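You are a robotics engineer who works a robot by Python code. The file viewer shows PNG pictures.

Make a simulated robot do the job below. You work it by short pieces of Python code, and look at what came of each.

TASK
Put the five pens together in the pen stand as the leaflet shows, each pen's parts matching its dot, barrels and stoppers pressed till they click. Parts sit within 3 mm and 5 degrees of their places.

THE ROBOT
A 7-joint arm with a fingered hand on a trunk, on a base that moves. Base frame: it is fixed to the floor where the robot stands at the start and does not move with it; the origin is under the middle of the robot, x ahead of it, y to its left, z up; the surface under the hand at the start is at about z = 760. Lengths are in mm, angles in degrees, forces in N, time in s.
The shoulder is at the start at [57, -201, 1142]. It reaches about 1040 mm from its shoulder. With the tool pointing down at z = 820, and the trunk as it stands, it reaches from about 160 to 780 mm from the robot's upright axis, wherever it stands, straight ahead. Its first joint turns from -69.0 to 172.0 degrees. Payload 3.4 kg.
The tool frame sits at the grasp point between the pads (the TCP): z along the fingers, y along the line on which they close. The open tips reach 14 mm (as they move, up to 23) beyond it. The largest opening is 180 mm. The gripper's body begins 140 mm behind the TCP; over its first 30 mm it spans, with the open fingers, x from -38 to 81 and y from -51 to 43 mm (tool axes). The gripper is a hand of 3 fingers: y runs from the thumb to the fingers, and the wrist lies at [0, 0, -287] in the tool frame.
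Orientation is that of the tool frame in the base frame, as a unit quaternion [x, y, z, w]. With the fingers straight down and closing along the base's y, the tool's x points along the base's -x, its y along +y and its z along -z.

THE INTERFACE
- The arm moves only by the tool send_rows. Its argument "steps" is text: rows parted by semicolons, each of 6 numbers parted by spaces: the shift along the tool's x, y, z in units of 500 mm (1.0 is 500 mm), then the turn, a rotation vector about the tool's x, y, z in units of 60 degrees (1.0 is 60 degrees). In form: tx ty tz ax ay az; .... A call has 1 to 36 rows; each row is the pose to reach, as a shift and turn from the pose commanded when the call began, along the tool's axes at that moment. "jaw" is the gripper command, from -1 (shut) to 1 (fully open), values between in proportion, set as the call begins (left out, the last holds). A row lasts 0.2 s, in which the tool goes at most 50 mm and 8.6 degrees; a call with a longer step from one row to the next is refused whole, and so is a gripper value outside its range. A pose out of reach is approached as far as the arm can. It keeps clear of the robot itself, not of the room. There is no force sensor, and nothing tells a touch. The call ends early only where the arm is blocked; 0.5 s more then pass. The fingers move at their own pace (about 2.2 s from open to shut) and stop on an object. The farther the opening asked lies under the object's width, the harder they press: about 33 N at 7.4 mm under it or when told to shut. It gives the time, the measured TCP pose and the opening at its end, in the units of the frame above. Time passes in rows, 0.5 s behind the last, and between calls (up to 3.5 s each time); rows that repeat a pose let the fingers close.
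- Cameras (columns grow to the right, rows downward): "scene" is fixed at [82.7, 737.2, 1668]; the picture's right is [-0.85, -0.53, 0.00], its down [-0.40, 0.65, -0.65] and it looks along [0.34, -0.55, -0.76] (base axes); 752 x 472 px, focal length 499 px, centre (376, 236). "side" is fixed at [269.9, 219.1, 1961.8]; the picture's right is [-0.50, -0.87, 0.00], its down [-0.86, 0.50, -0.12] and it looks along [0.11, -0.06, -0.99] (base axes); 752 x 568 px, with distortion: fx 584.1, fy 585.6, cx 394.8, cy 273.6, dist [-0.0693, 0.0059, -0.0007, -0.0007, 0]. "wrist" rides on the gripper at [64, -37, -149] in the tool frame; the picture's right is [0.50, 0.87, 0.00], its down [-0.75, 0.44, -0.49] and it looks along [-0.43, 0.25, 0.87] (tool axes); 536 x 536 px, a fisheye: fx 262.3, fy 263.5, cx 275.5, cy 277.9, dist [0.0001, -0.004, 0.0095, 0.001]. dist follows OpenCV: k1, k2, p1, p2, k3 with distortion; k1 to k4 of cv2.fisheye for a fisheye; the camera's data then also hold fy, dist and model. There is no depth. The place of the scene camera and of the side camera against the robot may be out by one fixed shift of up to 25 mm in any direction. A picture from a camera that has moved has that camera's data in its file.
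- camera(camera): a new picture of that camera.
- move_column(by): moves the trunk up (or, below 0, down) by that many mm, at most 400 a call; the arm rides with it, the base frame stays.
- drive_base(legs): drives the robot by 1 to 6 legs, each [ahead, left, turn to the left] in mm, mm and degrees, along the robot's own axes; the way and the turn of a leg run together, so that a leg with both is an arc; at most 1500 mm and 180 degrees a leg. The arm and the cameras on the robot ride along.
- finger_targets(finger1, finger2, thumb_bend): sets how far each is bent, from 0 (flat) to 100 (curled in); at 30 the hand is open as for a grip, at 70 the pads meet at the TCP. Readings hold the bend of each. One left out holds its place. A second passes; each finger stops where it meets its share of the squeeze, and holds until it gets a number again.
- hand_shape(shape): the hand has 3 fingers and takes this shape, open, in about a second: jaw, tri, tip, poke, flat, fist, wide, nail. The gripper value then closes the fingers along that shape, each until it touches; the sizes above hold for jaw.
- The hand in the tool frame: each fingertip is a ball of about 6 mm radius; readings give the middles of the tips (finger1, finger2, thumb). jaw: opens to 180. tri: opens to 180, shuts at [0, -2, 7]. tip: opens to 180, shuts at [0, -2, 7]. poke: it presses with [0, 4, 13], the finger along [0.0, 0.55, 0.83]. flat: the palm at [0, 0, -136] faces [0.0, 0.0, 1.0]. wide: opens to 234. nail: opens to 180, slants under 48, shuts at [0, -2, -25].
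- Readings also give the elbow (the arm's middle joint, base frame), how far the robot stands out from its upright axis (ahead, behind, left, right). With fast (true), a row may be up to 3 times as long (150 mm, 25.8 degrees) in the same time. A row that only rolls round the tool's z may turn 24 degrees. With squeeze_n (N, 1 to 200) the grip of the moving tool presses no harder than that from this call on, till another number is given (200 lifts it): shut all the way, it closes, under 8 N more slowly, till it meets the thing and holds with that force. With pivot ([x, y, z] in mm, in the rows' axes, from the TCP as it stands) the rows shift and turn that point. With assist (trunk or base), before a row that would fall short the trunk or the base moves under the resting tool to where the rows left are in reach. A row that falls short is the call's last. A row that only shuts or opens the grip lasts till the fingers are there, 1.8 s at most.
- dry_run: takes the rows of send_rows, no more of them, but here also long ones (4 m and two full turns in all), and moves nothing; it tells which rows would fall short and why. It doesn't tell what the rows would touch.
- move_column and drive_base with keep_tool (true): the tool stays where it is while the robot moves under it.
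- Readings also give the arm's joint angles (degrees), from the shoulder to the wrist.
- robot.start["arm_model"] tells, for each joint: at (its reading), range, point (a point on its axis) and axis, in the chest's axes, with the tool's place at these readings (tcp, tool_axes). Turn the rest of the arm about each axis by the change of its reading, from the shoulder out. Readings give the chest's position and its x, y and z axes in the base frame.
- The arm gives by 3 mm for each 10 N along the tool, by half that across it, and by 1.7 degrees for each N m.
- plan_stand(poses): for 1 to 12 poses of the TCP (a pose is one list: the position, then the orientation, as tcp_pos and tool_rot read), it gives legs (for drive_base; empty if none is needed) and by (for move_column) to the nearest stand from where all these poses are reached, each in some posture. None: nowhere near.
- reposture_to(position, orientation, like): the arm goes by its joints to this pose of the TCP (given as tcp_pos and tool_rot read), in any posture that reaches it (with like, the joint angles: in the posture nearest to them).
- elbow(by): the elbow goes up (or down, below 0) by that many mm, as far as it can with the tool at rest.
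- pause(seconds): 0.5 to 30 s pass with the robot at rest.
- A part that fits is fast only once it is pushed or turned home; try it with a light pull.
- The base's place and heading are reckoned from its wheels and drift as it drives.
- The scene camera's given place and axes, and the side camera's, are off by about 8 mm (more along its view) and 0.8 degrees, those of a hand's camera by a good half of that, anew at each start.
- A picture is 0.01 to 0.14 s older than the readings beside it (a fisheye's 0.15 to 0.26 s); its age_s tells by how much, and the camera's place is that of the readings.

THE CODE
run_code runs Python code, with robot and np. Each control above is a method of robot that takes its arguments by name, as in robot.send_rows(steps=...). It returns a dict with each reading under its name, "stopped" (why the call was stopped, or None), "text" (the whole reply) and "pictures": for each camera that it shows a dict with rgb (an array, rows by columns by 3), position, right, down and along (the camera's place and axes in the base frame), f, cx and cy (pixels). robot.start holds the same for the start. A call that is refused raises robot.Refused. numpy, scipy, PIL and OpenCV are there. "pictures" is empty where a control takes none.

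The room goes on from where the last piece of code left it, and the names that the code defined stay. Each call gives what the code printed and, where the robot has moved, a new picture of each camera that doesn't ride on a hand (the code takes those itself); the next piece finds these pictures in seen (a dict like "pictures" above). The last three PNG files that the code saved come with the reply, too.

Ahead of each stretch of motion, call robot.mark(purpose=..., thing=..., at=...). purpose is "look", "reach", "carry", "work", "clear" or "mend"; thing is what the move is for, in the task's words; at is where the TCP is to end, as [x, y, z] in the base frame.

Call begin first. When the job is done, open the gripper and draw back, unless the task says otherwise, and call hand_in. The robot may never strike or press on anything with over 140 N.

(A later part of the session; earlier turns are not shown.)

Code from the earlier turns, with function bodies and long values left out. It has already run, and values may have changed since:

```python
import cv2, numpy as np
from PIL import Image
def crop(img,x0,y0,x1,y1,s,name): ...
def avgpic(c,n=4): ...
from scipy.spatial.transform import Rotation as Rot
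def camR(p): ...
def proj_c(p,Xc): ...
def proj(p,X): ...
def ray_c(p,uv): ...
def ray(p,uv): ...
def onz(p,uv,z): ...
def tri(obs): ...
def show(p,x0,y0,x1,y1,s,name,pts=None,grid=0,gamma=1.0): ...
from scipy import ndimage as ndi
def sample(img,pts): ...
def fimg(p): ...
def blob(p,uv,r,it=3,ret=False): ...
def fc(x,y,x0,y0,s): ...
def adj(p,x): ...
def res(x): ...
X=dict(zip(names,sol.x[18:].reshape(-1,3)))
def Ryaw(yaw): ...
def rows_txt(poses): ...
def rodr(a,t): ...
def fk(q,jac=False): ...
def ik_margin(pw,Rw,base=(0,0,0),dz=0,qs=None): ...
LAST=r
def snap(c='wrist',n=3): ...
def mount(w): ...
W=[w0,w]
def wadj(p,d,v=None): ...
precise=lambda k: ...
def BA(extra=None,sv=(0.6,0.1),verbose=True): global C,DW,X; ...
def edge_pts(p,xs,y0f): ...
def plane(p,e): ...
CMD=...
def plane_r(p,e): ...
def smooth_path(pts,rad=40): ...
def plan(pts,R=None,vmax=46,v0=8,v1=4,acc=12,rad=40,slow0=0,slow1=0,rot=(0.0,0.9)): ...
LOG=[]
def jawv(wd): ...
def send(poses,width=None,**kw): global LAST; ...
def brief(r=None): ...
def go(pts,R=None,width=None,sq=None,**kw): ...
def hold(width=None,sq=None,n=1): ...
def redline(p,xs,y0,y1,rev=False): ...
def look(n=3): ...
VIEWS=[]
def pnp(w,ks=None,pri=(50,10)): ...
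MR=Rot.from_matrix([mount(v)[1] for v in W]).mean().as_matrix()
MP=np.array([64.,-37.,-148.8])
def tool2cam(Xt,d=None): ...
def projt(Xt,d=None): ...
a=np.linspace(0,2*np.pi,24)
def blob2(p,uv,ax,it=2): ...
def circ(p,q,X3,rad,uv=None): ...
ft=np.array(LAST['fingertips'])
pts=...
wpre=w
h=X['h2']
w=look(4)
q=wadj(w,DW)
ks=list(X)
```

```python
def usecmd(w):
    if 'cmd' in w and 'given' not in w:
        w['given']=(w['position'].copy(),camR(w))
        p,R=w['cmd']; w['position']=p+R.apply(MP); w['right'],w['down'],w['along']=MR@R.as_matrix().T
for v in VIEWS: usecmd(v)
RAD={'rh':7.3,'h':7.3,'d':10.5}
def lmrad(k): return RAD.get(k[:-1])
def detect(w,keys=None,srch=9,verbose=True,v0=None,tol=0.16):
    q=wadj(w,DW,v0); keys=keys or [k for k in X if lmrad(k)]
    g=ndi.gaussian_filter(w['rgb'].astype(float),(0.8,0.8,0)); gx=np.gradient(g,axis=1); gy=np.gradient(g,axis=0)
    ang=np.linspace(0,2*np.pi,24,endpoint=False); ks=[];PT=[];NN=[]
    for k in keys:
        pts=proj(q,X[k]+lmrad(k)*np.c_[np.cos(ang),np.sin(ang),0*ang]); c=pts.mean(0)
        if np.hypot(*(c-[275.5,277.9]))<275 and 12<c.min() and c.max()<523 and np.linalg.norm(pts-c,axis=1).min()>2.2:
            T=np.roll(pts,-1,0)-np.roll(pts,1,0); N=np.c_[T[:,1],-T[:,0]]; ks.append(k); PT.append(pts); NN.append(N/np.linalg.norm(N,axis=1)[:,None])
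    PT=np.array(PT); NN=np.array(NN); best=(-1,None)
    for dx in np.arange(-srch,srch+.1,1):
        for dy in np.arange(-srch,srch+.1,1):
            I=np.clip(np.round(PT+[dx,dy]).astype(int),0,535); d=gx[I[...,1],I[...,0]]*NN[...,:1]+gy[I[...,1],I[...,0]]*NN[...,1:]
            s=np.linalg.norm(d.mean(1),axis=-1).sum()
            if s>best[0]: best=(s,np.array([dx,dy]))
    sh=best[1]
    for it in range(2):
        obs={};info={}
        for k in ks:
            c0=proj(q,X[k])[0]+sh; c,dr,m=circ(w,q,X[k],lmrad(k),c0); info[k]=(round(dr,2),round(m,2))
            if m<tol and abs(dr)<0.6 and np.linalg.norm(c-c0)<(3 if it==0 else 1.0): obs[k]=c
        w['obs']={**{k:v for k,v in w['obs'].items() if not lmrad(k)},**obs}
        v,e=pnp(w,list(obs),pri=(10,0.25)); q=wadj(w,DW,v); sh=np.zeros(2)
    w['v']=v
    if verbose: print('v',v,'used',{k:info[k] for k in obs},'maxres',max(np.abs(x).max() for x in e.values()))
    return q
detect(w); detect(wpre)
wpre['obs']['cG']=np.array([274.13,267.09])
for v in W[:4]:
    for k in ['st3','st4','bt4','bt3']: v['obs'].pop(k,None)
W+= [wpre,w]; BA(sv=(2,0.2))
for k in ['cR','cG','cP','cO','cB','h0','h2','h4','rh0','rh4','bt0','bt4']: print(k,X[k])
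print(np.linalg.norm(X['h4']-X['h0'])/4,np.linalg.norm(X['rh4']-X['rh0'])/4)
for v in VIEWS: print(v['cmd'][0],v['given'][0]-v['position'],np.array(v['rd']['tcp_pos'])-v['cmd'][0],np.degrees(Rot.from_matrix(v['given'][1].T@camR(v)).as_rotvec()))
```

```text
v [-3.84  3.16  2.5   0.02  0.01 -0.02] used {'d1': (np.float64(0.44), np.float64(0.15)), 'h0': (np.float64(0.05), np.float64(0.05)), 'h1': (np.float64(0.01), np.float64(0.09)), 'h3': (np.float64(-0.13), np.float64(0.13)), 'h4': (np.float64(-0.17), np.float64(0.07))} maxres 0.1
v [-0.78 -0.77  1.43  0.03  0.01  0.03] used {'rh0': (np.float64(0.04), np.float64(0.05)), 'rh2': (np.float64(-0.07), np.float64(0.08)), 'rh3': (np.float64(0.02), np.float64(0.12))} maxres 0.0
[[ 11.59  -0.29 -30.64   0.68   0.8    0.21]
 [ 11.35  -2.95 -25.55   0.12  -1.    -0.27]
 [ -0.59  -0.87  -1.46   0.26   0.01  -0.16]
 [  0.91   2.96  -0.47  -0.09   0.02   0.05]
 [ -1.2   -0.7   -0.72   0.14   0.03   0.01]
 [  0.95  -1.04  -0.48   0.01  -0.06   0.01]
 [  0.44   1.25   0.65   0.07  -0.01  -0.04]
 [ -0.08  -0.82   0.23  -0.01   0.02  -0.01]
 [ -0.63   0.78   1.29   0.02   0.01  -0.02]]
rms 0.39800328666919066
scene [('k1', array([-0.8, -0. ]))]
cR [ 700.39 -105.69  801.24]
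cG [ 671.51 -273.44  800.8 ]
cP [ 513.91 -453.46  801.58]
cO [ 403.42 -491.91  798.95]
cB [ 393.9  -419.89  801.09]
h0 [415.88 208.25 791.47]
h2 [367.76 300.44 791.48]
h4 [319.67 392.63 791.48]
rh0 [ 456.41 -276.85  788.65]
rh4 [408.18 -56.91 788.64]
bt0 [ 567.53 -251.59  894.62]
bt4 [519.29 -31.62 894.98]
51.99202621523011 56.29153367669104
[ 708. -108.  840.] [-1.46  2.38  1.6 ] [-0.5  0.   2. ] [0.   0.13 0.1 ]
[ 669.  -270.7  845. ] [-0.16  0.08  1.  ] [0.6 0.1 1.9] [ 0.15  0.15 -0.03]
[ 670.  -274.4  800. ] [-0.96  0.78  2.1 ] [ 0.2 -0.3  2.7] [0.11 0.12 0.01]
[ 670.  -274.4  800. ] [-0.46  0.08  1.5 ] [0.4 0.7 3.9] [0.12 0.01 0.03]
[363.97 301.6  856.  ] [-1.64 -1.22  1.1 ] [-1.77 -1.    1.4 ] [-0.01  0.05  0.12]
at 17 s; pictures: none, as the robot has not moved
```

```python
def cam2tool(Xc):
    Xc=np.atleast_2d(Xc)@Rot.from_rotvec(np.radians(DW[3:6])).as_matrix(); return (Xc+DW[:3])@MR+MP
def w2tool(w,Xw):
    q=wadj(w,DW,w.get('v')); return cam2tool((np.atleast_2d(Xw)-q['position'])@camR(q).T)
def ontool(uv,z):
    o=cam2tool(np.zeros(3))[0]; d=cam2tool(ray_c(W[0],uv))-o; return o+d*((z-o[2])/d[:,2])[:,None]
def circt(w,Xt,rad,uv=None):
    Xt=np.array(Xt,float); c=projt(Xt)[0]; ax=np.c_[(projt(Xt+[rad,0,0])-projt(Xt-[rad,0,0]))[0]/2,(projt(Xt+[0,rad,0])-projt(Xt-[0,rad,0]))[0]/2]
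    return blob2(w,c if uv is None else uv,ax)
t=w2tool(wpre,X['cG'])[0]; print('cap top in tool before grip',t)
o=circt(w,[0,0,t[2]],5.3,(275,269.2)); print(o, ontool(o[0],t[2]), ontool([275.01,268.2],t[2]))
print('hole in tool',w2tool(w,X['h2']), ontool(circ(w,wadj(w,DW,w['v']),X['h2'],7.3)[0],w2tool(w,X['h2'])[0,2]))
q=wadj(w,DW,w['v'])
ring=lambda c,r,n=24:np.array(c)+r*np.c_[np.cos(np.linspace(0,2*np.pi,n)),np.sin(np.linspace(0,2*np.pi,n)),np.zeros(n)]
ims=[]
for dep in [15,20,25]:
    pts=np.vstack([proj(q,ring(X[k]-[0,0,dep],7.3)) for k in ['h0','h1']])
    ims.append(np.vstack([show(w,192,110,220,138,14,None,pts,0,0.8),show(w,225,162,253,190,14,None,pts,0,0.8)]))
Image.fromarray(np.hstack(ims)).save('a.png')
show(W[2],160,175,230,222,16,'b.png',None,5,0.8)
q2=wadj(W[2],DW,W[2]['v']); print(onz(q2,[[171.7,191.5],[218.7,207],[195,190.5],[190.5,205]],763.5))
print([ (z,proj(wadj(W[2],DW,W[2]['v']),ring([X['cG'][0],X['cG'][1],z],5))[:,1].max()) for z in [754,756,758,760]])
```

```text
cap top in tool before grip [-2.39 -0.41 -0.58]
(array([275.09, 269.54]), np.float64(0.39654807980569334), np.float64(0.18323091542093922)) [[-3.62  0.99 -0.58]] [[-2.81  0.47 -0.58]]
hole in tool [[-0.63 -4.82 65.84]] [[-0.84 -4.73 65.84]]
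[[ 802.05 -148.39  763.5 ]
 [ 759.56 -129.68  763.5 ]
 [ 779.58 -146.74  763.5 ]
 [ 785.68 -133.85  763.5 ]]
[(754, np.float64(50.21990321533312)), (756, np.float64(49.50725365425288)), (758, np.float64(48.78368075504636)), (760, np.float64(48.04893709840866))]
at 17 s; pictures: a.png, b.png
```

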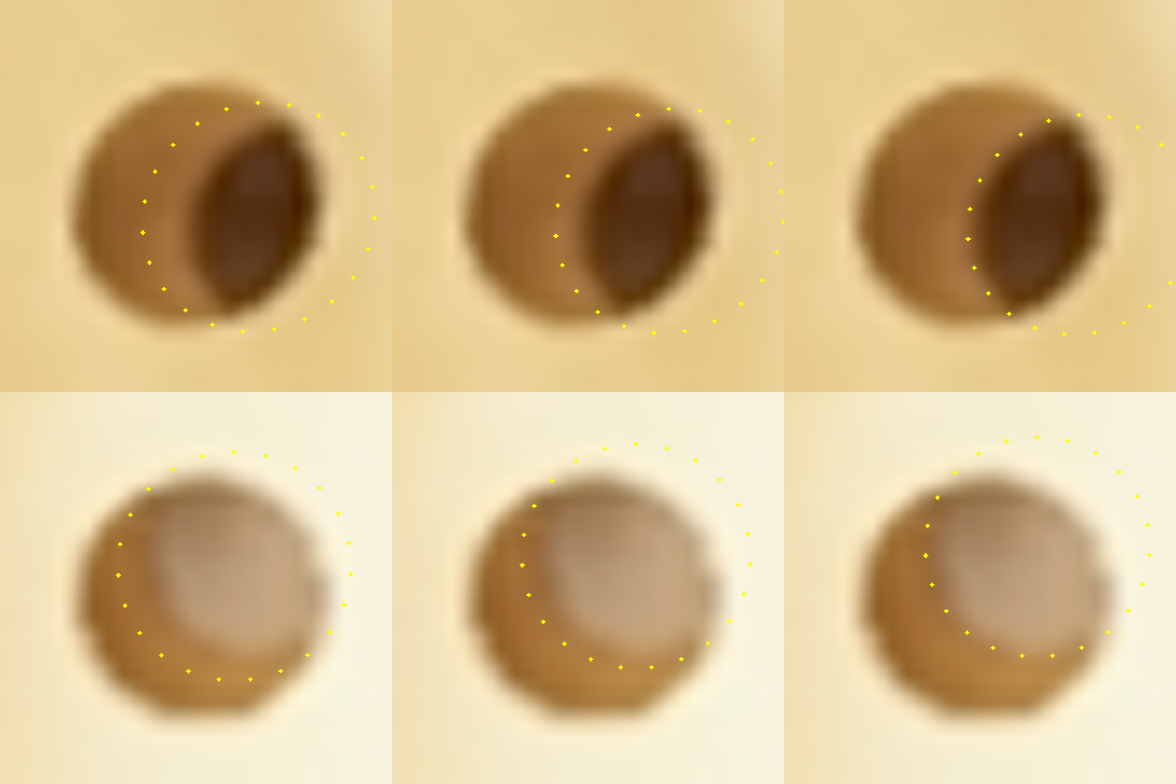

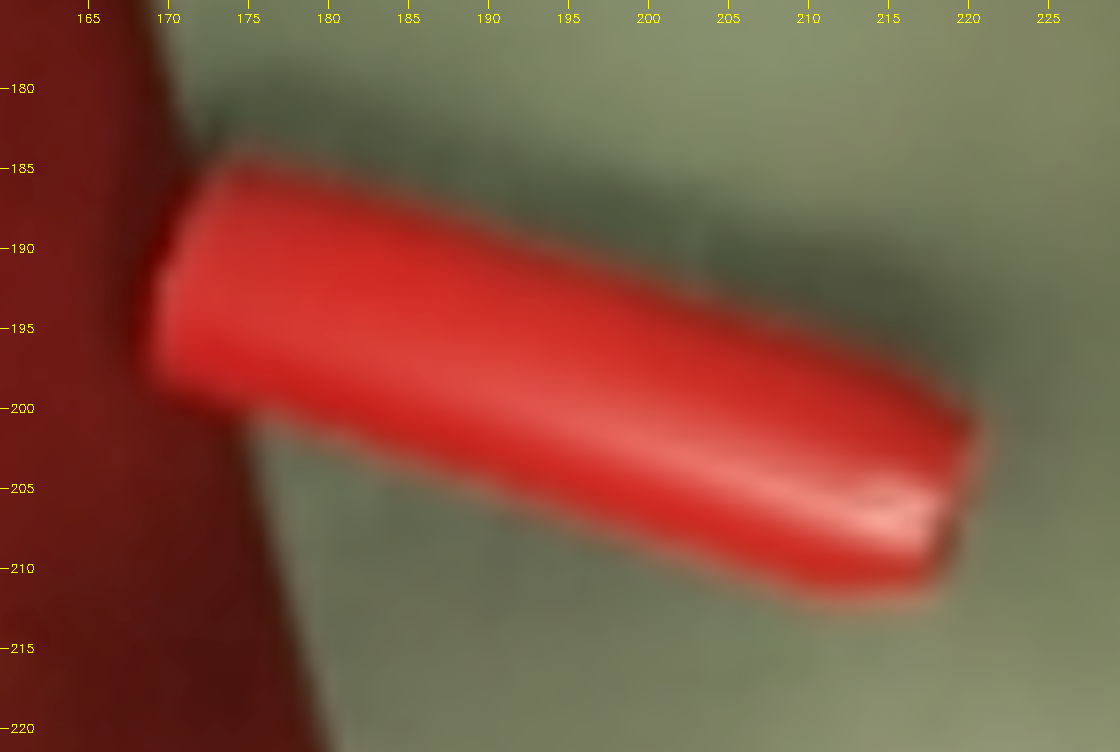

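```python
AXC=[(wpre,'cG',np.array([0.8,-1.15]))]
def extra(x,XX,idx):
    d=x[12:18]; r=[(projt([0,0.2,7],d)[0]-[275.05,261.4])/0.4]
    for v,k,xy in AXC:
        j=[i for i,u in enumerate(W) if u is v][0]; vv=x[18+6*j:24+6*j]; q=wadj(v,d,vv)
        Xc=(XX[idx[k]]-q['position'])@camR(q).T; Xt=(Xc@Rot.from_rotvec(np.radians(d[3:6])).as_matrix()+d[:3])@MR+MP
        r.append((Xt[:2]-xy)/0.3)
    return np.concatenate(r)
BA(extra,sv=(1.5,0.15))
for k in ['cR','cG','cP','cO','cB','h0','h2','h4','rh0','rh4','bt0','bt4']: print(k,X[k])
t=w2tool(wpre,X['cG'])[0]; print(t, ontool([275.09,269.54],t[2]), ontool([275.01,268.2],t[2]))
ht=w2tool(w,X['h2'])[0]; print(ht)
ax=(ontool([275.09,269.54],t[2])[0]+ontool([275.01,268.2],t[2])[0])/2
dxy=CMD['R'].apply([ht[0]-ax[0],ht[1]-ax[1],0]); zrel=CMD['p'][2]-(ht[2]-t[2]-20)+2.5
print(dxy,CMD['p']+dxy,zrel)
```

```text
[[  9.8   -2.24 -27.72   0.66   0.79   0.21]
 [  9.31  -4.7  -22.31   0.09  -1.01  -0.27]
 [  0.4   -1.94  -5.52   0.25  -0.01  -0.16]
 [  2.26   1.14  -0.37  -0.11   0.     0.04]
 [  0.07  -2.25  -0.65   0.09   0.     0.01]
 [  0.63  -0.6   -0.45  -0.01  -0.07   0.01]
 [  0.19   1.59   0.59   0.06   0.    -0.04]
 [ -0.36  -0.41   0.09  -0.01   0.03   0.  ]
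 [ -1.06   1.32   1.17   0.04   0.02  -0.02]]
rms 0.42085239318804785
scene [('k1', array([-0.8, -0. ]))]
cR [ 698.85 -108.16  804.22]
cG [ 670.03 -276.04  803.79]
cP [ 512.32 -456.19  804.5 ]
cO [ 401.77 -494.65  801.9 ]
cB [ 392.23 -422.56  804.04]
h0 [414.2  205.94 794.37]
h2 [366.07 298.14 794.36]
h4 [317.96 390.34 794.37]
rh0 [ 454.78 -279.41  791.59]
rh4 [406.51 -59.35 791.58]
bt0 [ 565.94 -254.13  897.61]
bt4 [517.63 -33.99 897.97]
[ 0.76 -1.05 -3.72] [[-0.48  0.41 -3.72]] [[ 0.33 -0.12 -3.72]]
[ 2.46 -5.33 62.85]
[ 3.3  -5.05  0.  ] [367.28 296.55 856.  ] 811.930461277919
at 17 s; pictures: none, as the robot has not moved
```

```python
p=CMD['p']+dxy
go([[p[0],p[1],846],[p[0],p[1],812]],rad=5,vmax=9,v0=5,v1=3,acc=3)
w=look(3); usecmd(w); q=detect(w)
print(w2tool(w,X['h2']),circt(w,[0,0,-3.7],5.3))
show(w,195,175,355,335,7,'a.png',None,10,0.8)
```

```text
t 18.8 cmd [367.28 296.55 812.  ] tcp-cmd [-1.98 -1.45  1.3 ] rot [0.   0.   0.05] w 10.5 tips [[9.0, 5.9, 7.0], [-9.1, 5.1, 7.7], [0.0, -10.7, 6.9]] q [94.2, 12.5, -92.7, 107.2, -93.9, 87.7, 127.0]
v [-1.49  0.85  1.48  0.03 -0.03  0.01] used {'d4': (np.float64(0.27), np.float64(0.1)), 'h0': (np.float64(0.08), np.float64(0.08)), 'h1': (np.float64(0.05), np.float64(0.15)), 'h3': (np.float64(-0.09), np.float64(0.12)), 'h4': (np.float64(-0.18), np.float64(0.09))} maxres 0.2
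[[-0.66  0.17 19.16]] (array([275.02, 269.53]), np.float64(0.5596159588092401), np.float64(0.15061810619364258))
at 19 s; pictures: scene, side, a.png
```

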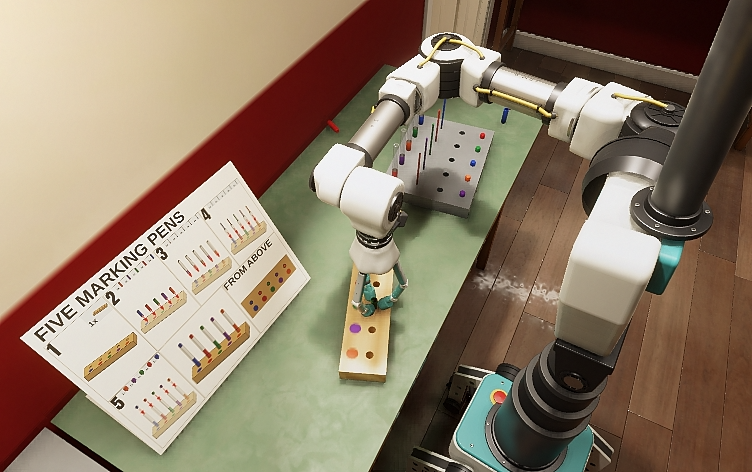

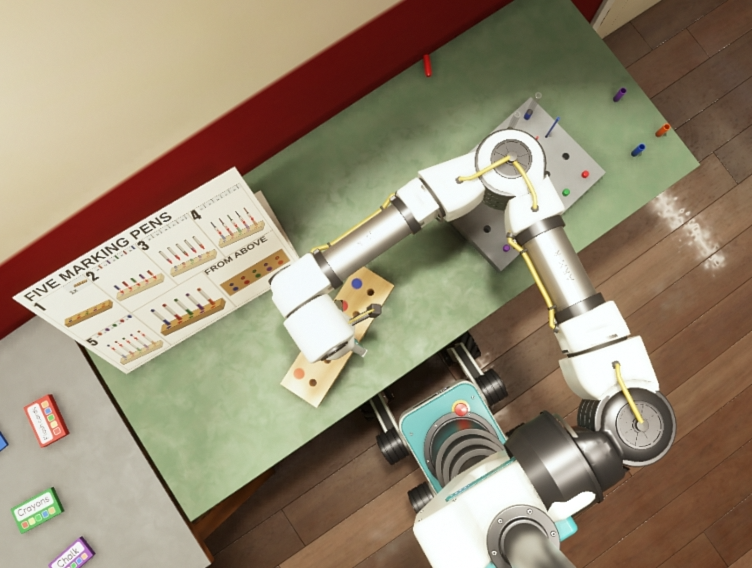

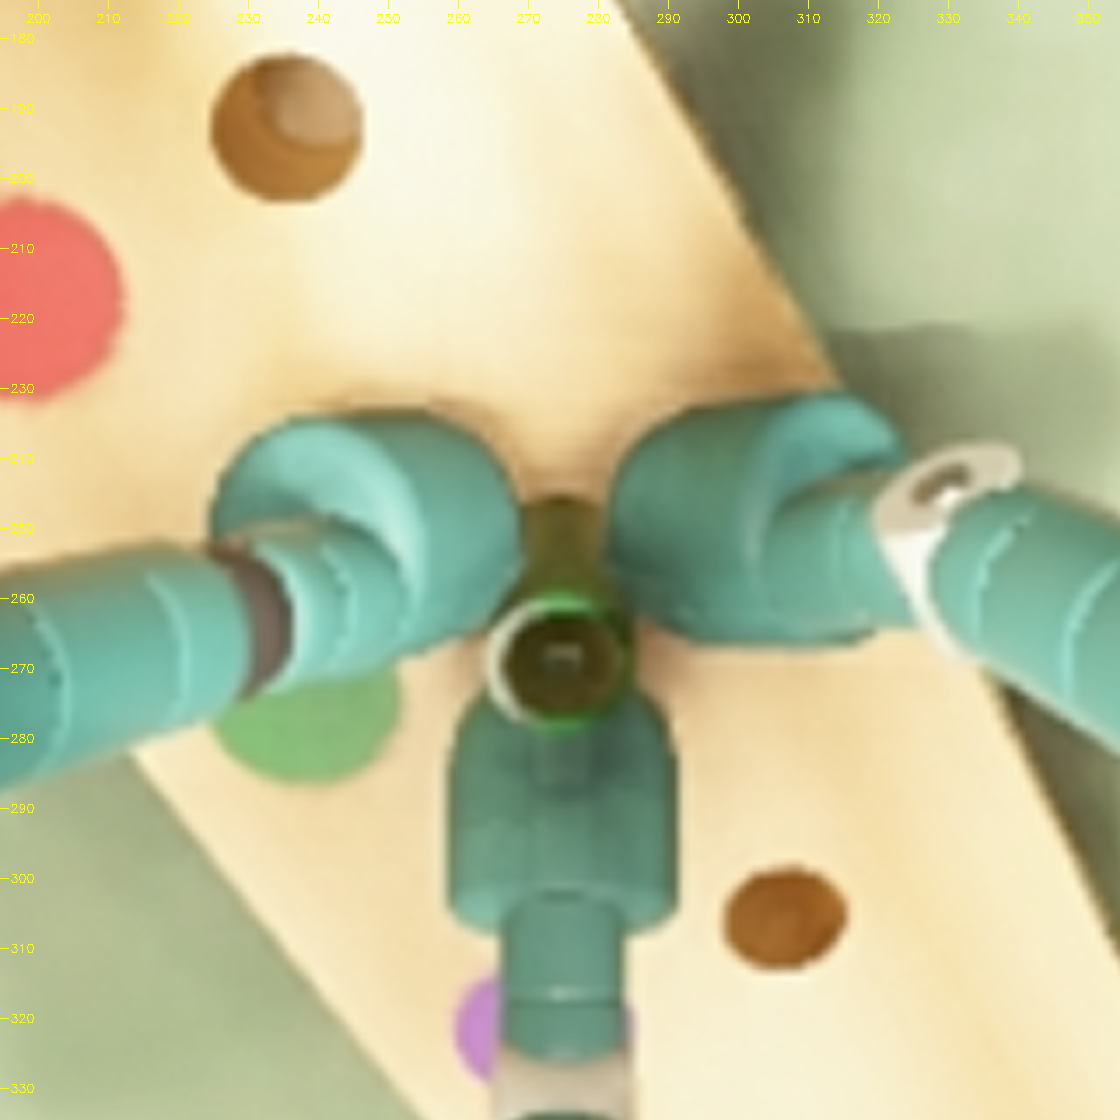

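```python
W.append(w)
robot.mark(purpose='clear',thing='green cap',at=list(map(float,CMD['p'])))
hold(width=35)
c=X['cB']; p=CMD['p']
robot.mark(purpose='reach',thing='blue cap',at=[c[0],c[1],800])
go([[p[0],p[1],890],[375,-60,905],[c[0],c[1],890],[c[0],c[1],848]],rad=[45,100,40],v0=7,v1=4,acc=11)
w=look(4); usecmd(w)
try: q=detect(w)
except Exception as e: print(e); q=wadj(w,DW)
ks=list(X); show(w,0,0,536,536,2,'a.png',proj(q,np.array([X[k] for k in ks])),20)
```

```text
t 20.2 cmd [367.28 296.55 812.  ] tcp-cmd [-1.98 -1.35  1.3 ] rot [0.   0.   0.05] w 34.9 tips [[20.3, 12.6, 7.6], [-21.0, 11.9, 6.3], [-0.2, -24.1, 7.0]] q [94.2, 12.5, -92.7, 107.2, -93.9, 87.7, 127.0]
t 25.3 cmd [ 392.23 -422.56  848.  ] tcp-cmd [-0.13 -1.84  1.7 ] rot [0.   0.   0.05] w 35.5 tips [[20.3, 12.6, 7.6], [-20.7, 11.4, 6.3], [-0.2, -24.1, 7.0]] q [89.2, 96.4, -82.5, 86.2, -89.4, 89.5, 21.9]
v [-2.03 -1.8   0.14  0.    0.01  0.02] used {'rh0': (np.float64(-0.15), np.float64(0.05)), 'rh1': (np.float64(-0.17), np.float64(0.08)), 'rh2': (np.float64(-0.21), np.float64(0.09))} maxres 0.0
at 25 s; pictures: scene, side, a.png
```

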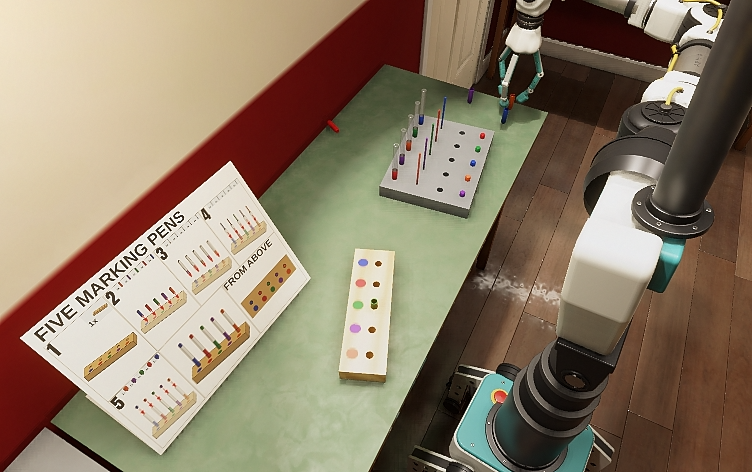

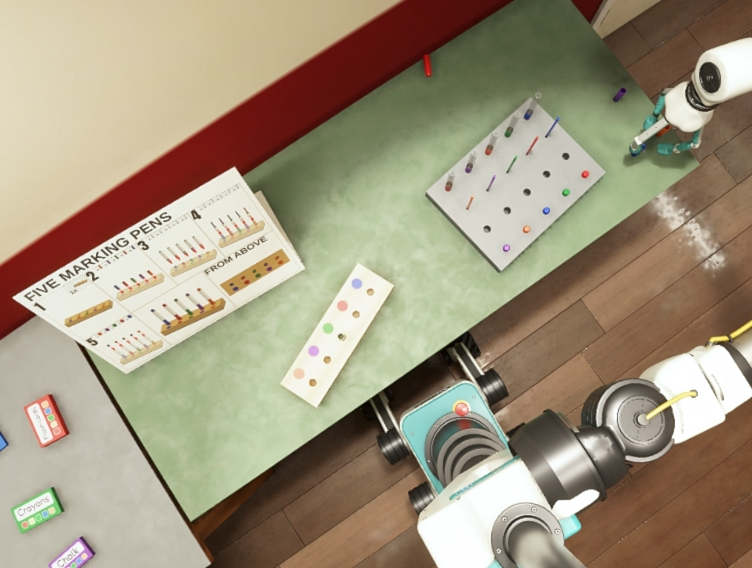

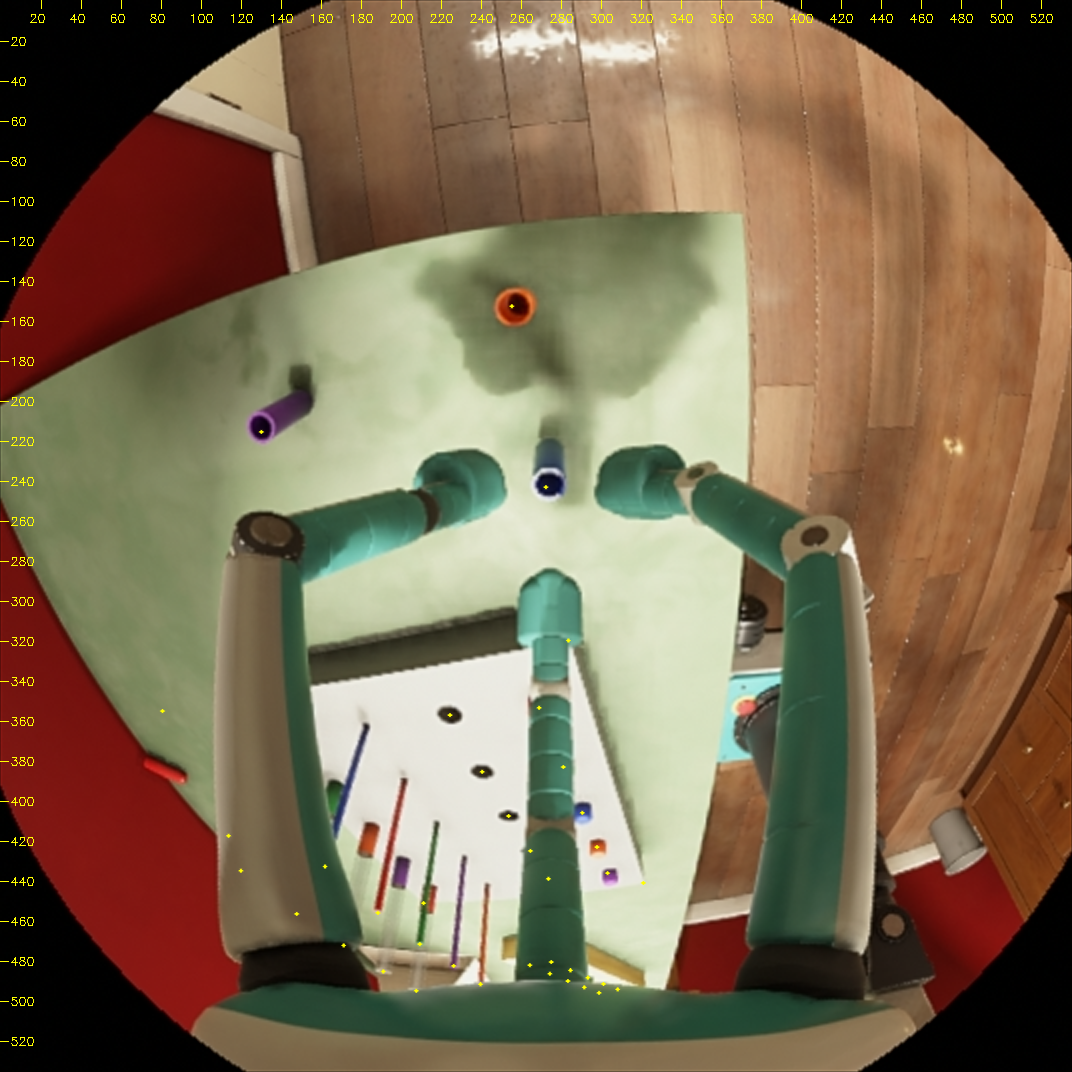

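```python
ZCAP=803.8
def topmeas(w,q,key,z,rad,uv=None):
    X0=np.array([X[key][0],X[key][1],z]); o=circ(w,q,X0,rad,uv); Xn=onz(q,o[0],z)[0]; print(key,o,Xn); return Xn,o
for k,uv in dict(cB=(274,241),cO=(257,152.3),cP=(130,213)).items():
    X[k],o=topmeas(w,q,k,ZCAP,5.3,uv); w['obs'][k]=o[0]
W.append(w)
def target_from(w,Xw,axis=(0,0)):
    t=w2tool(w,Xw)[0]; d=w['cmd'][1].apply([t[0]-axis[0],t[1]-axis[1],0]); return w['cmd'][0]+d,t
p,t=target_from(w,X['cB']); print(p,t)
zg=CMD['p'][2]-t[2]-3.0; print(zg)
go([[p[0],p[1],828],[p[0],p[1],zg]],rad=10,vmax=16,acc=5,v0=6,v1=4)
w=look(2); usecmd(w); o=circt(w,[0,0,-3],5.3); print(o,ontool(o[0],-3))
assert np.linalg.norm(ontool(o[0],-3)[0,:2])<1.6
hold(width=0,sq=8)
h=X['h0']+[1.2,-1.2,0]
robot.mark(purpose='carry',thing='blue cap',at=[h[0],h[1],812])
go([[p[0],p[1],890],[380,-80,915],[h[0],h[1],900],[h[0],h[1],854]],rad=[40,100,45],v0=7,v1=4,acc=11)
w=look(4); usecmd(w); q=detect(w)
show(w,195,175,355,335,7,'a.png',None,10,0.8)
print(w2tool(w,X['h0']),circt(w,[0,0,-3],5.3))
```

```text
cB (array([274.03, 241.78]), np.float64(-0.08444626079070332), np.float64(0.2156156351015869)) [ 390.92 -423.55  803.8 ]
cO (array([256.58, 153.28]), np.float64(0.38404075248416863), np.float64(0.10832868346473348)) [ 400.82 -494.18  803.8 ]
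cP (array([129.91, 213.37]), np.float64(0.11243170295983894), np.float64(0.07976040457126035)) [ 512.58 -457.87  803.8 ]
[ 392.99 -421.75  848.  ] [-1.08 -0.22 44.34]
800.6595941340479
t 26.8 cmd [ 392.99 -421.75  800.66] tcp-cmd [ 1.11 -1.05  2.24] rot [0.   0.   0.05] w 35.5 tips [[20.3, 12.6, 7.6], [-20.7, 11.4, 6.3], [-0.2, -24.1, 7.0]] q [85.3, 95.8, -85.8, 85.7, -88.6, 82.3, 22.1]
(array([276.66, 265.68]), np.float64(0.30402076798580263), np.float64(0.09716703287665407)) [[ 2.11  0.09 -3.  ]]
Traceback (most recent call last):
  File "code29", line 14, in <module>
    assert np.linalg.norm(ontool(o[0],-3)[0,:2])<1.6
           ^^^^^^^^^^^^^^^^^^^^^^^^^^^^^^^^^^^^^^^^^
AssertionError
at 27 s; pictures: scene, side
```

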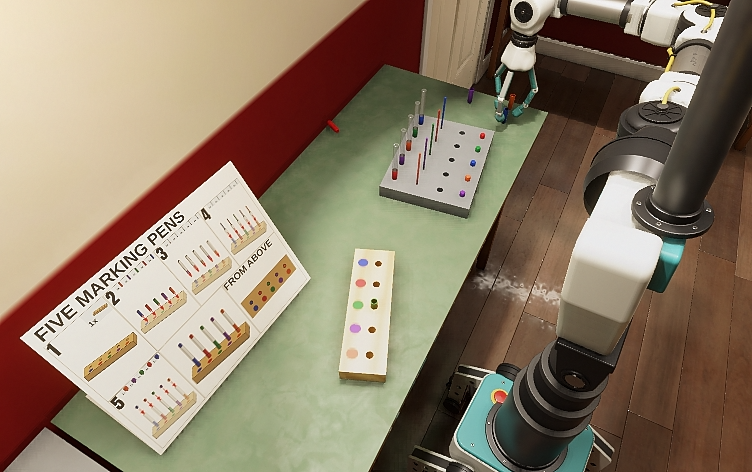

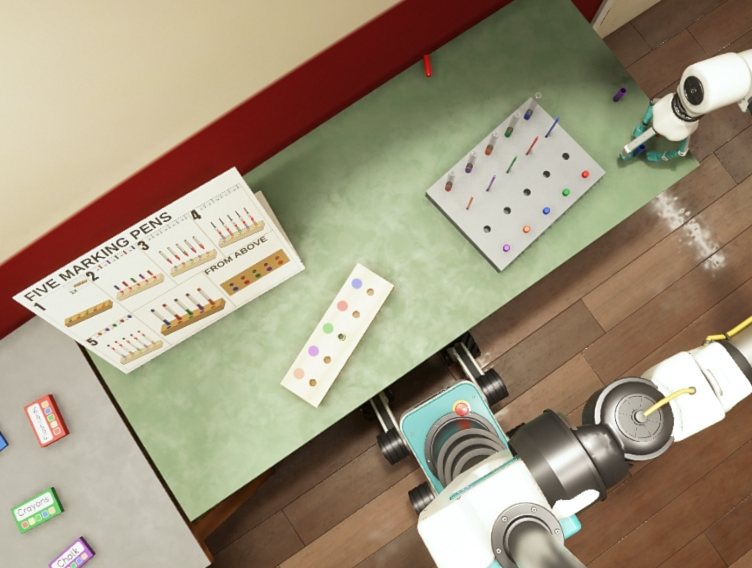

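```python
q=detect(w); print(w2tool(w,X['cB']))
Xn,o=topmeas(w,q,'cB',ZCAP,5.3); print(w2tool(w,Xn)); 
for k in ['cO','cP']: topmeas(w,q,k,ZCAP,5.3)
show(w,215,205,335,315,10,'a.png',None,10,0.7)
show(W[-1],245,205,305,265,14,'b.png',[W[-1]['obs']['cB']],10,0.7)
print(w['given'][0]-w['position'],W[-1]['given'][0]-W[-1]['position'])
```

```text
v [-0.66  0.26  1.36  0.01  0.   -0.01] used {'rh0': (np.float64(-0.11), np.float64(0.09)), 'rh1': (np.float64(-0.18), np.float64(0.14)), 'rh2': (np.float64(-0.14), np.float64(0.08))} maxres 0.0
[[ 2.52  0.09 -1.76]]
cB (array([276.64, 265.68]), np.float64(0.27832466957356355), np.float64(0.1382876678531198)) [ 391.17 -422.57  803.8 ]
[[ 1.56  0.4  -1.76]]
cO (array([254.25, 154.61]), np.float64(0.4200317147924863), np.float64(0.11128632638735425)) [ 401.09 -492.58  803.8 ]
cP (array([102.68, 230.22]), np.float64(0.19506169380923077), np.float64(0.04989836041573485)) [ 511.97 -456.59  803.8 ]
[1.04 0.84 1.64] [ 0.1  -0.46  1.2 ]
at 27 s; pictures: a.png, b.png
```

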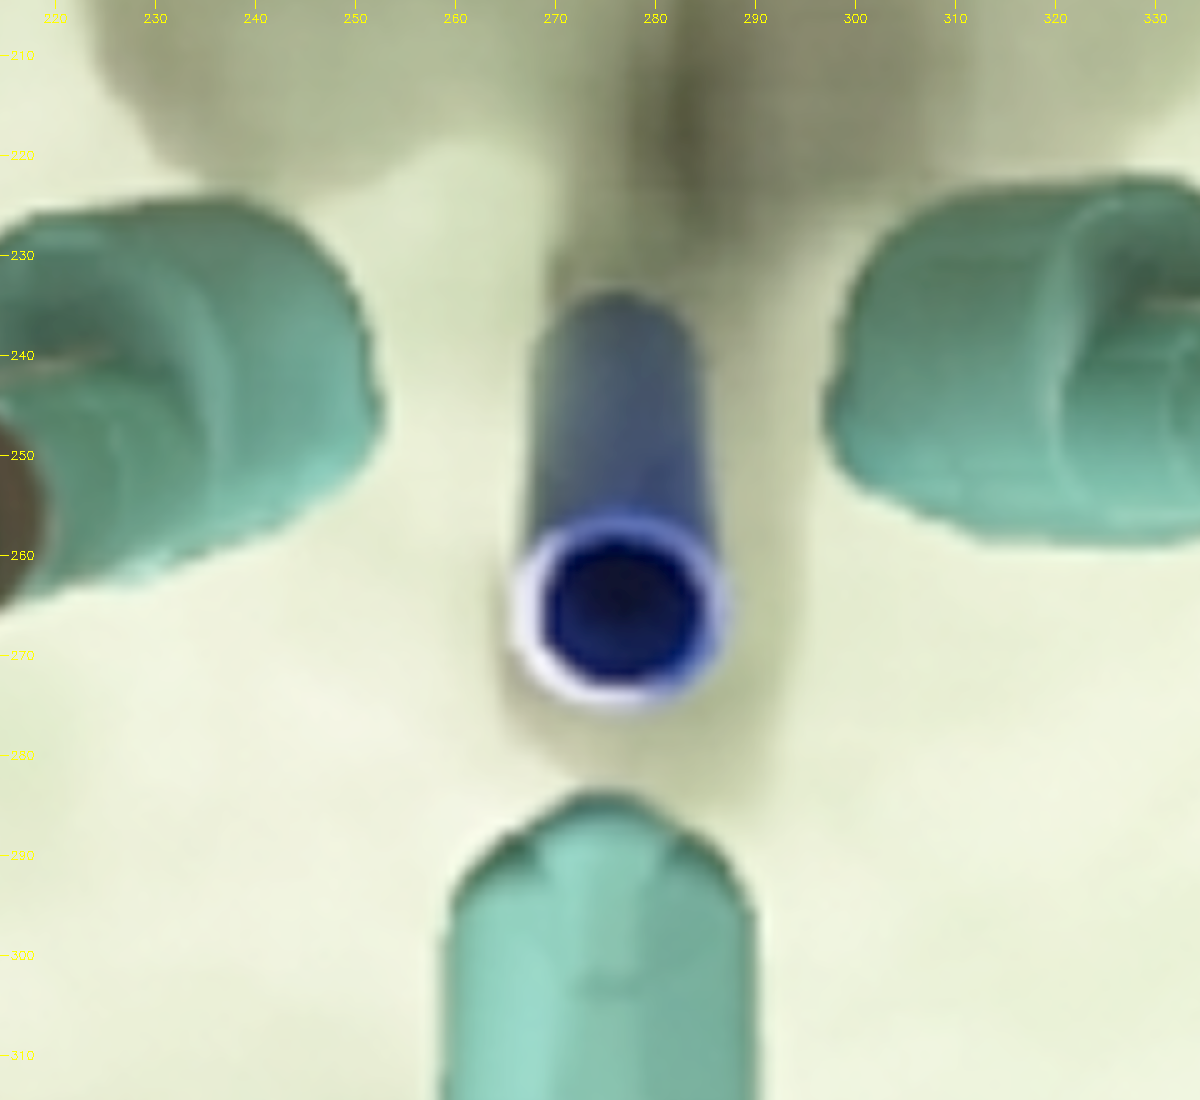

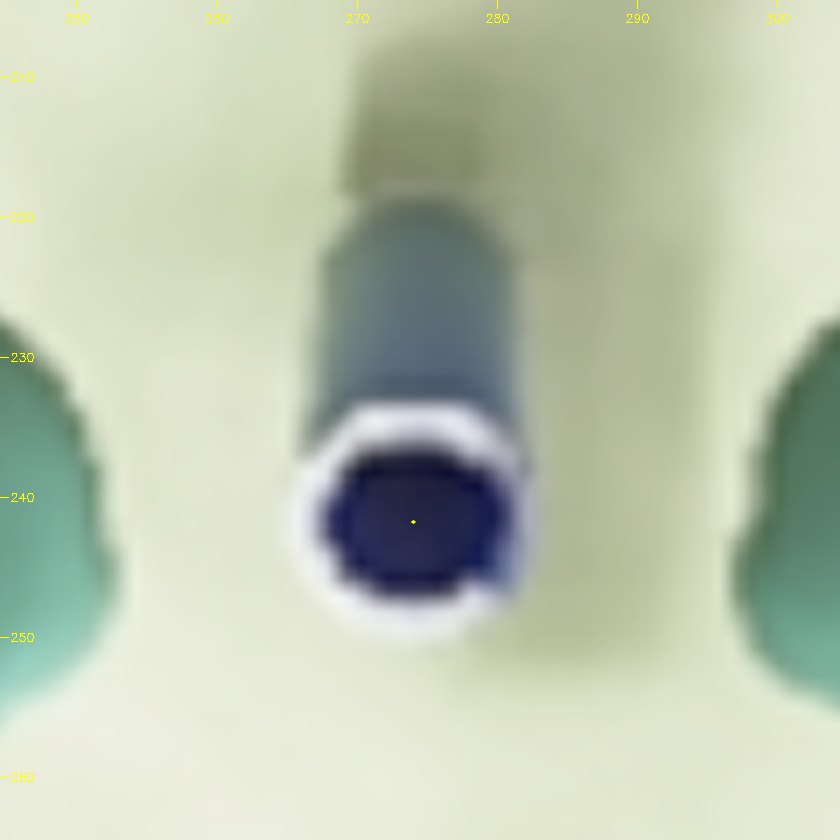

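```python
w3=snap('wrist',2); print(w3['position'],w['given'][0],w3['age_s'],w['age_s'])
print(circt(w3,[0,0,-3],5.3),circt(w,[0,0,-3],5.3))
print(np.abs(w3['rgb'].astype(int)-w['rgb']).mean())
for l in LOG: print(l[2]['t'],l[0],np.array(l[2]['tcp_pos'])-l[0],l[2]['chest position'],l[2]['robot x, y, heading'])
```

```text
[ 391.5 -494.8  951.1] [ 391.5 -494.8  951.1] 0.238 0.238
(array([276.63, 265.68]), np.float64(0.2925031483849968), np.float64(0.11036985668590417)) (array([276.66, 265.68]), np.float64(0.30402076798580263), np.float64(0.09716703287665407))
5.080750631172496
6.1 [ 708. -108.  840.] [-0.5  0.   2. ] [29.9, 194.7, 1142.1] [-8.4, 201.1, -0.1]
8.3 [ 669.  -270.7  845. ] [0.6 0.1 1.9] [30.0, 193.3, 1142.9] [-8.5, 201.1, -0.1]
9.9 [ 670.  -274.4  800. ] [ 0.2 -0.3  2.7] [30.1, 193.3, 1142.9] [-8.5, 201.1, -0.1]
11.4 [ 670.  -274.4  800. ] [0.4 0.7 3.9] [30.1, 193.3, 1142.9] [-8.5, 201.1, -0.1]
16.9 [363.97 301.6  856.  ] [-1.77 -1.    1.4 ] [27.5, 197.5, 1145.5] [-8.5, 201.1, -0.1]
18.8 [367.28 296.55 812.  ] [-1.98 -1.45  1.3 ] [28.2, 197.2, 1143.7] [-8.5, 201.1, -0.1]
20.2 [367.28 296.55 812.  ] [-1.98 -1.35  1.3 ] [28.1, 197.2, 1143.7] [-8.5, 201.1, -0.1]
25.3 [ 392.23 -422.56  848.  ] [-0.13 -1.84  1.7 ] [26.1, 191.7, 1141.5] [-8.5, 201.1, -0.1]
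26.8 [ 392.99 -421.75  800.66] [ 1.11 -1.05  2.24] [26.1, 191.7, 1141.5] [-8.5, 201.1, -0.1]
at 27 s; pictures: none, as the robot has not moved
```

```python
w['obs']['cB']=np.array([276.64,265.68]); W.append(w)
p,t=target_from(w,Xn); p[2]-=1.0
go([p])
hold(width=0,sq=8)
h=X['h0']+[1.2,-1.2,0]
robot.mark(purpose='carry',thing='blue cap',at=[h[0],h[1],812])
go([[p[0],p[1],890],[380,-80,915],[h[0],h[1],900],[h[0],h[1],850]],rad=[40,100,45],v0=7,v1=3,acc=10)
w=look(4); usecmd(w); q=detect(w)
show(w,195,175,355,335,7,'a.png',None,10,0.8)
print(w2tool(w,X['h0']),circt(w,[0,0,-3],5.3))
```

```text
t 27.4 cmd [ 391.83 -422.87  799.66] tcp-cmd [ 1.27 -2.03  2.44] rot [0.   0.   0.05] w 35.5 tips [[20.3, 12.6, 7.6], [-20.7, 11.4, 6.3], [-0.2, -24.1, 7.0]] q [85.2, 95.9, -85.9, 85.7, -88.5, 82.1, 21.8]
t 28.8 cmd [ 391.83 -422.87  799.66] tcp-cmd [ 1.27 -2.13  2.44] rot [0.   0.   0.05] w 10.8 tips [[7.4, 4.1, 6.7], [-12.3, 7.5, 7.6], [-0.4, -9.8, 7.3]] q [85.2, 95.9, -85.9, 85.7, -88.5, 82.1, 21.8]
t 34.2 cmd [415.4  204.74 850.  ] tcp-cmd [-2.   -0.84  1.8 ] rot [0.   0.   0.05] w 12.4 tips [[6.4, 4.9, 7.0], [-11.5, 6.9, 6.1], [-0.4, -9.9, 5.1]] q [95.3, 27.5, -88.3, 110.4, -91.3, 91.5, 115.0]
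v [-1.42  0.69  0.18  0.04 -0.06  0.02] used {'d2': (np.float64(0.12), np.float64(0.12)), 'd4': (np.float64(0.02), np.float64(0.12)), 'h1': (np.float64(-0.18), np.float64(0.12)), 'h3': (np.float64(-0.22), np.float64(0.11)), 'h4': (np.float64(-0.22), np.float64(0.12))} maxres 0.2
[[-0.31  0.18 55.87]] (array([273.21, 267.92]), np.float64(0.9891234960653381), np.float64(0.4193200834563261))
at 34 s; pictures: scene, side, a.png
```

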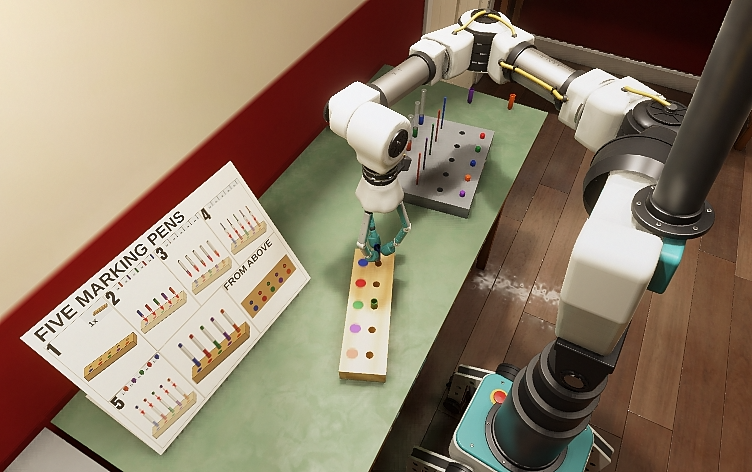

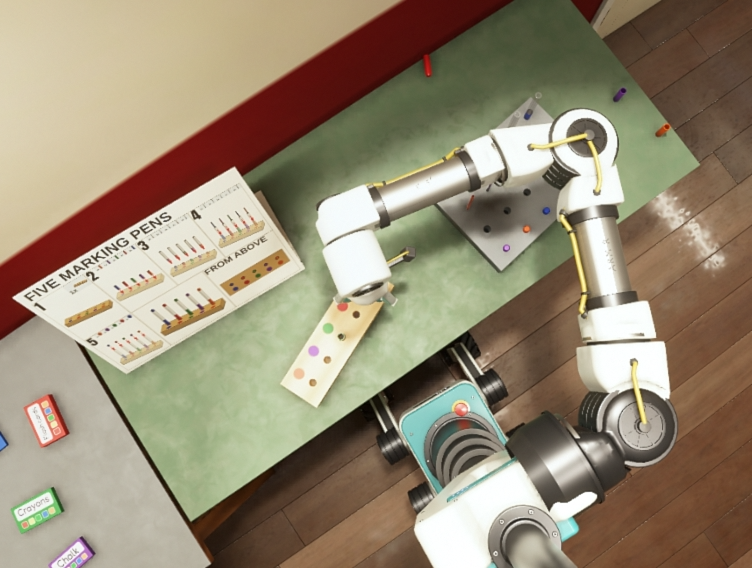

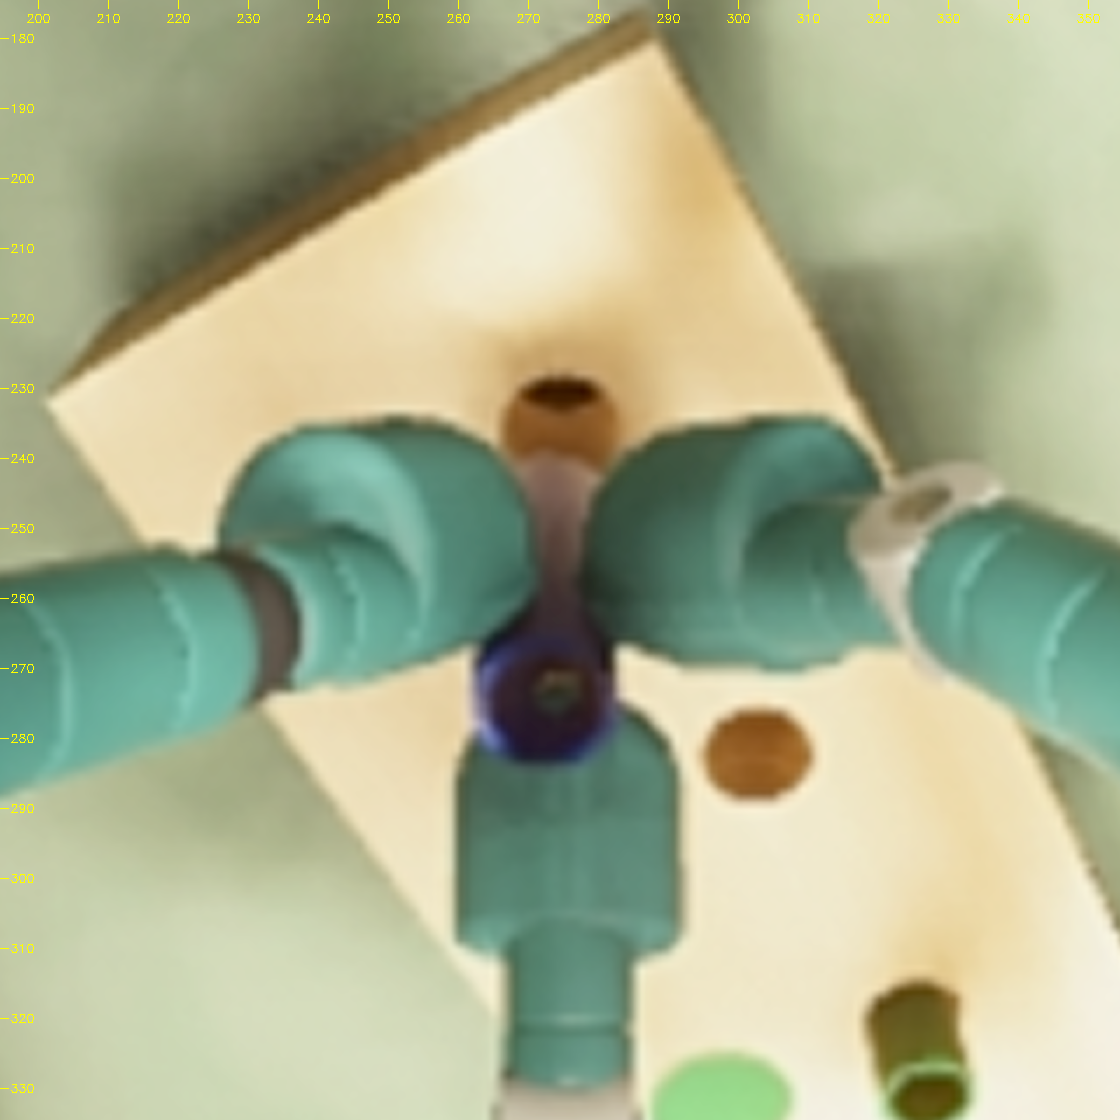

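```python
W.append(w)
p,t=target_from(w,X['h0'],(-3.1,0.75)); zrel=CMD['p'][2]-t[2]+19.5; print(p,zrel)
go([[p[0],p[1],843],[p[0],p[1],zrel]],rad=4,vmax=9,v0=4,v1=3,acc=3)
w=look(3); usecmd(w); q=detect(w)
print(w2tool(w,X['h0']))
show(w,195,175,355,335,7,'a.png',None,10,0.8)
```

```text
[414.41 202.07 850.  ] 813.6254730787025
t 35.9 cmd [414.41 202.07 813.63] tcp-cmd [-1.41 -1.47  1.77] rot [0.   0.   0.05] w 12.4 tips [[6.4, 4.9, 7.0], [-11.5, 6.9, 6.1], [-0.4, -9.9, 5.1]] q [92.3, 27.9, -90.3, 110.3, -94.9, 89.2, 114.6]
v [-0.83  0.71  2.57  0.03 -0.06  0.05] used {'d2': (np.float64(0.01), np.float64(0.09)), 'd4': (np.float64(0.03), np.float64(0.14)), 'h1': (np.float64(-0.06), np.float64(0.07)), 'h3': (np.float64(-0.29), np.float64(0.12)), 'h4': (np.float64(-0.15), np.float64(0.14))} maxres 0.2
[[-2.86  1.19 21.87]]
at 36 s; pictures: scene, side, a.png
```

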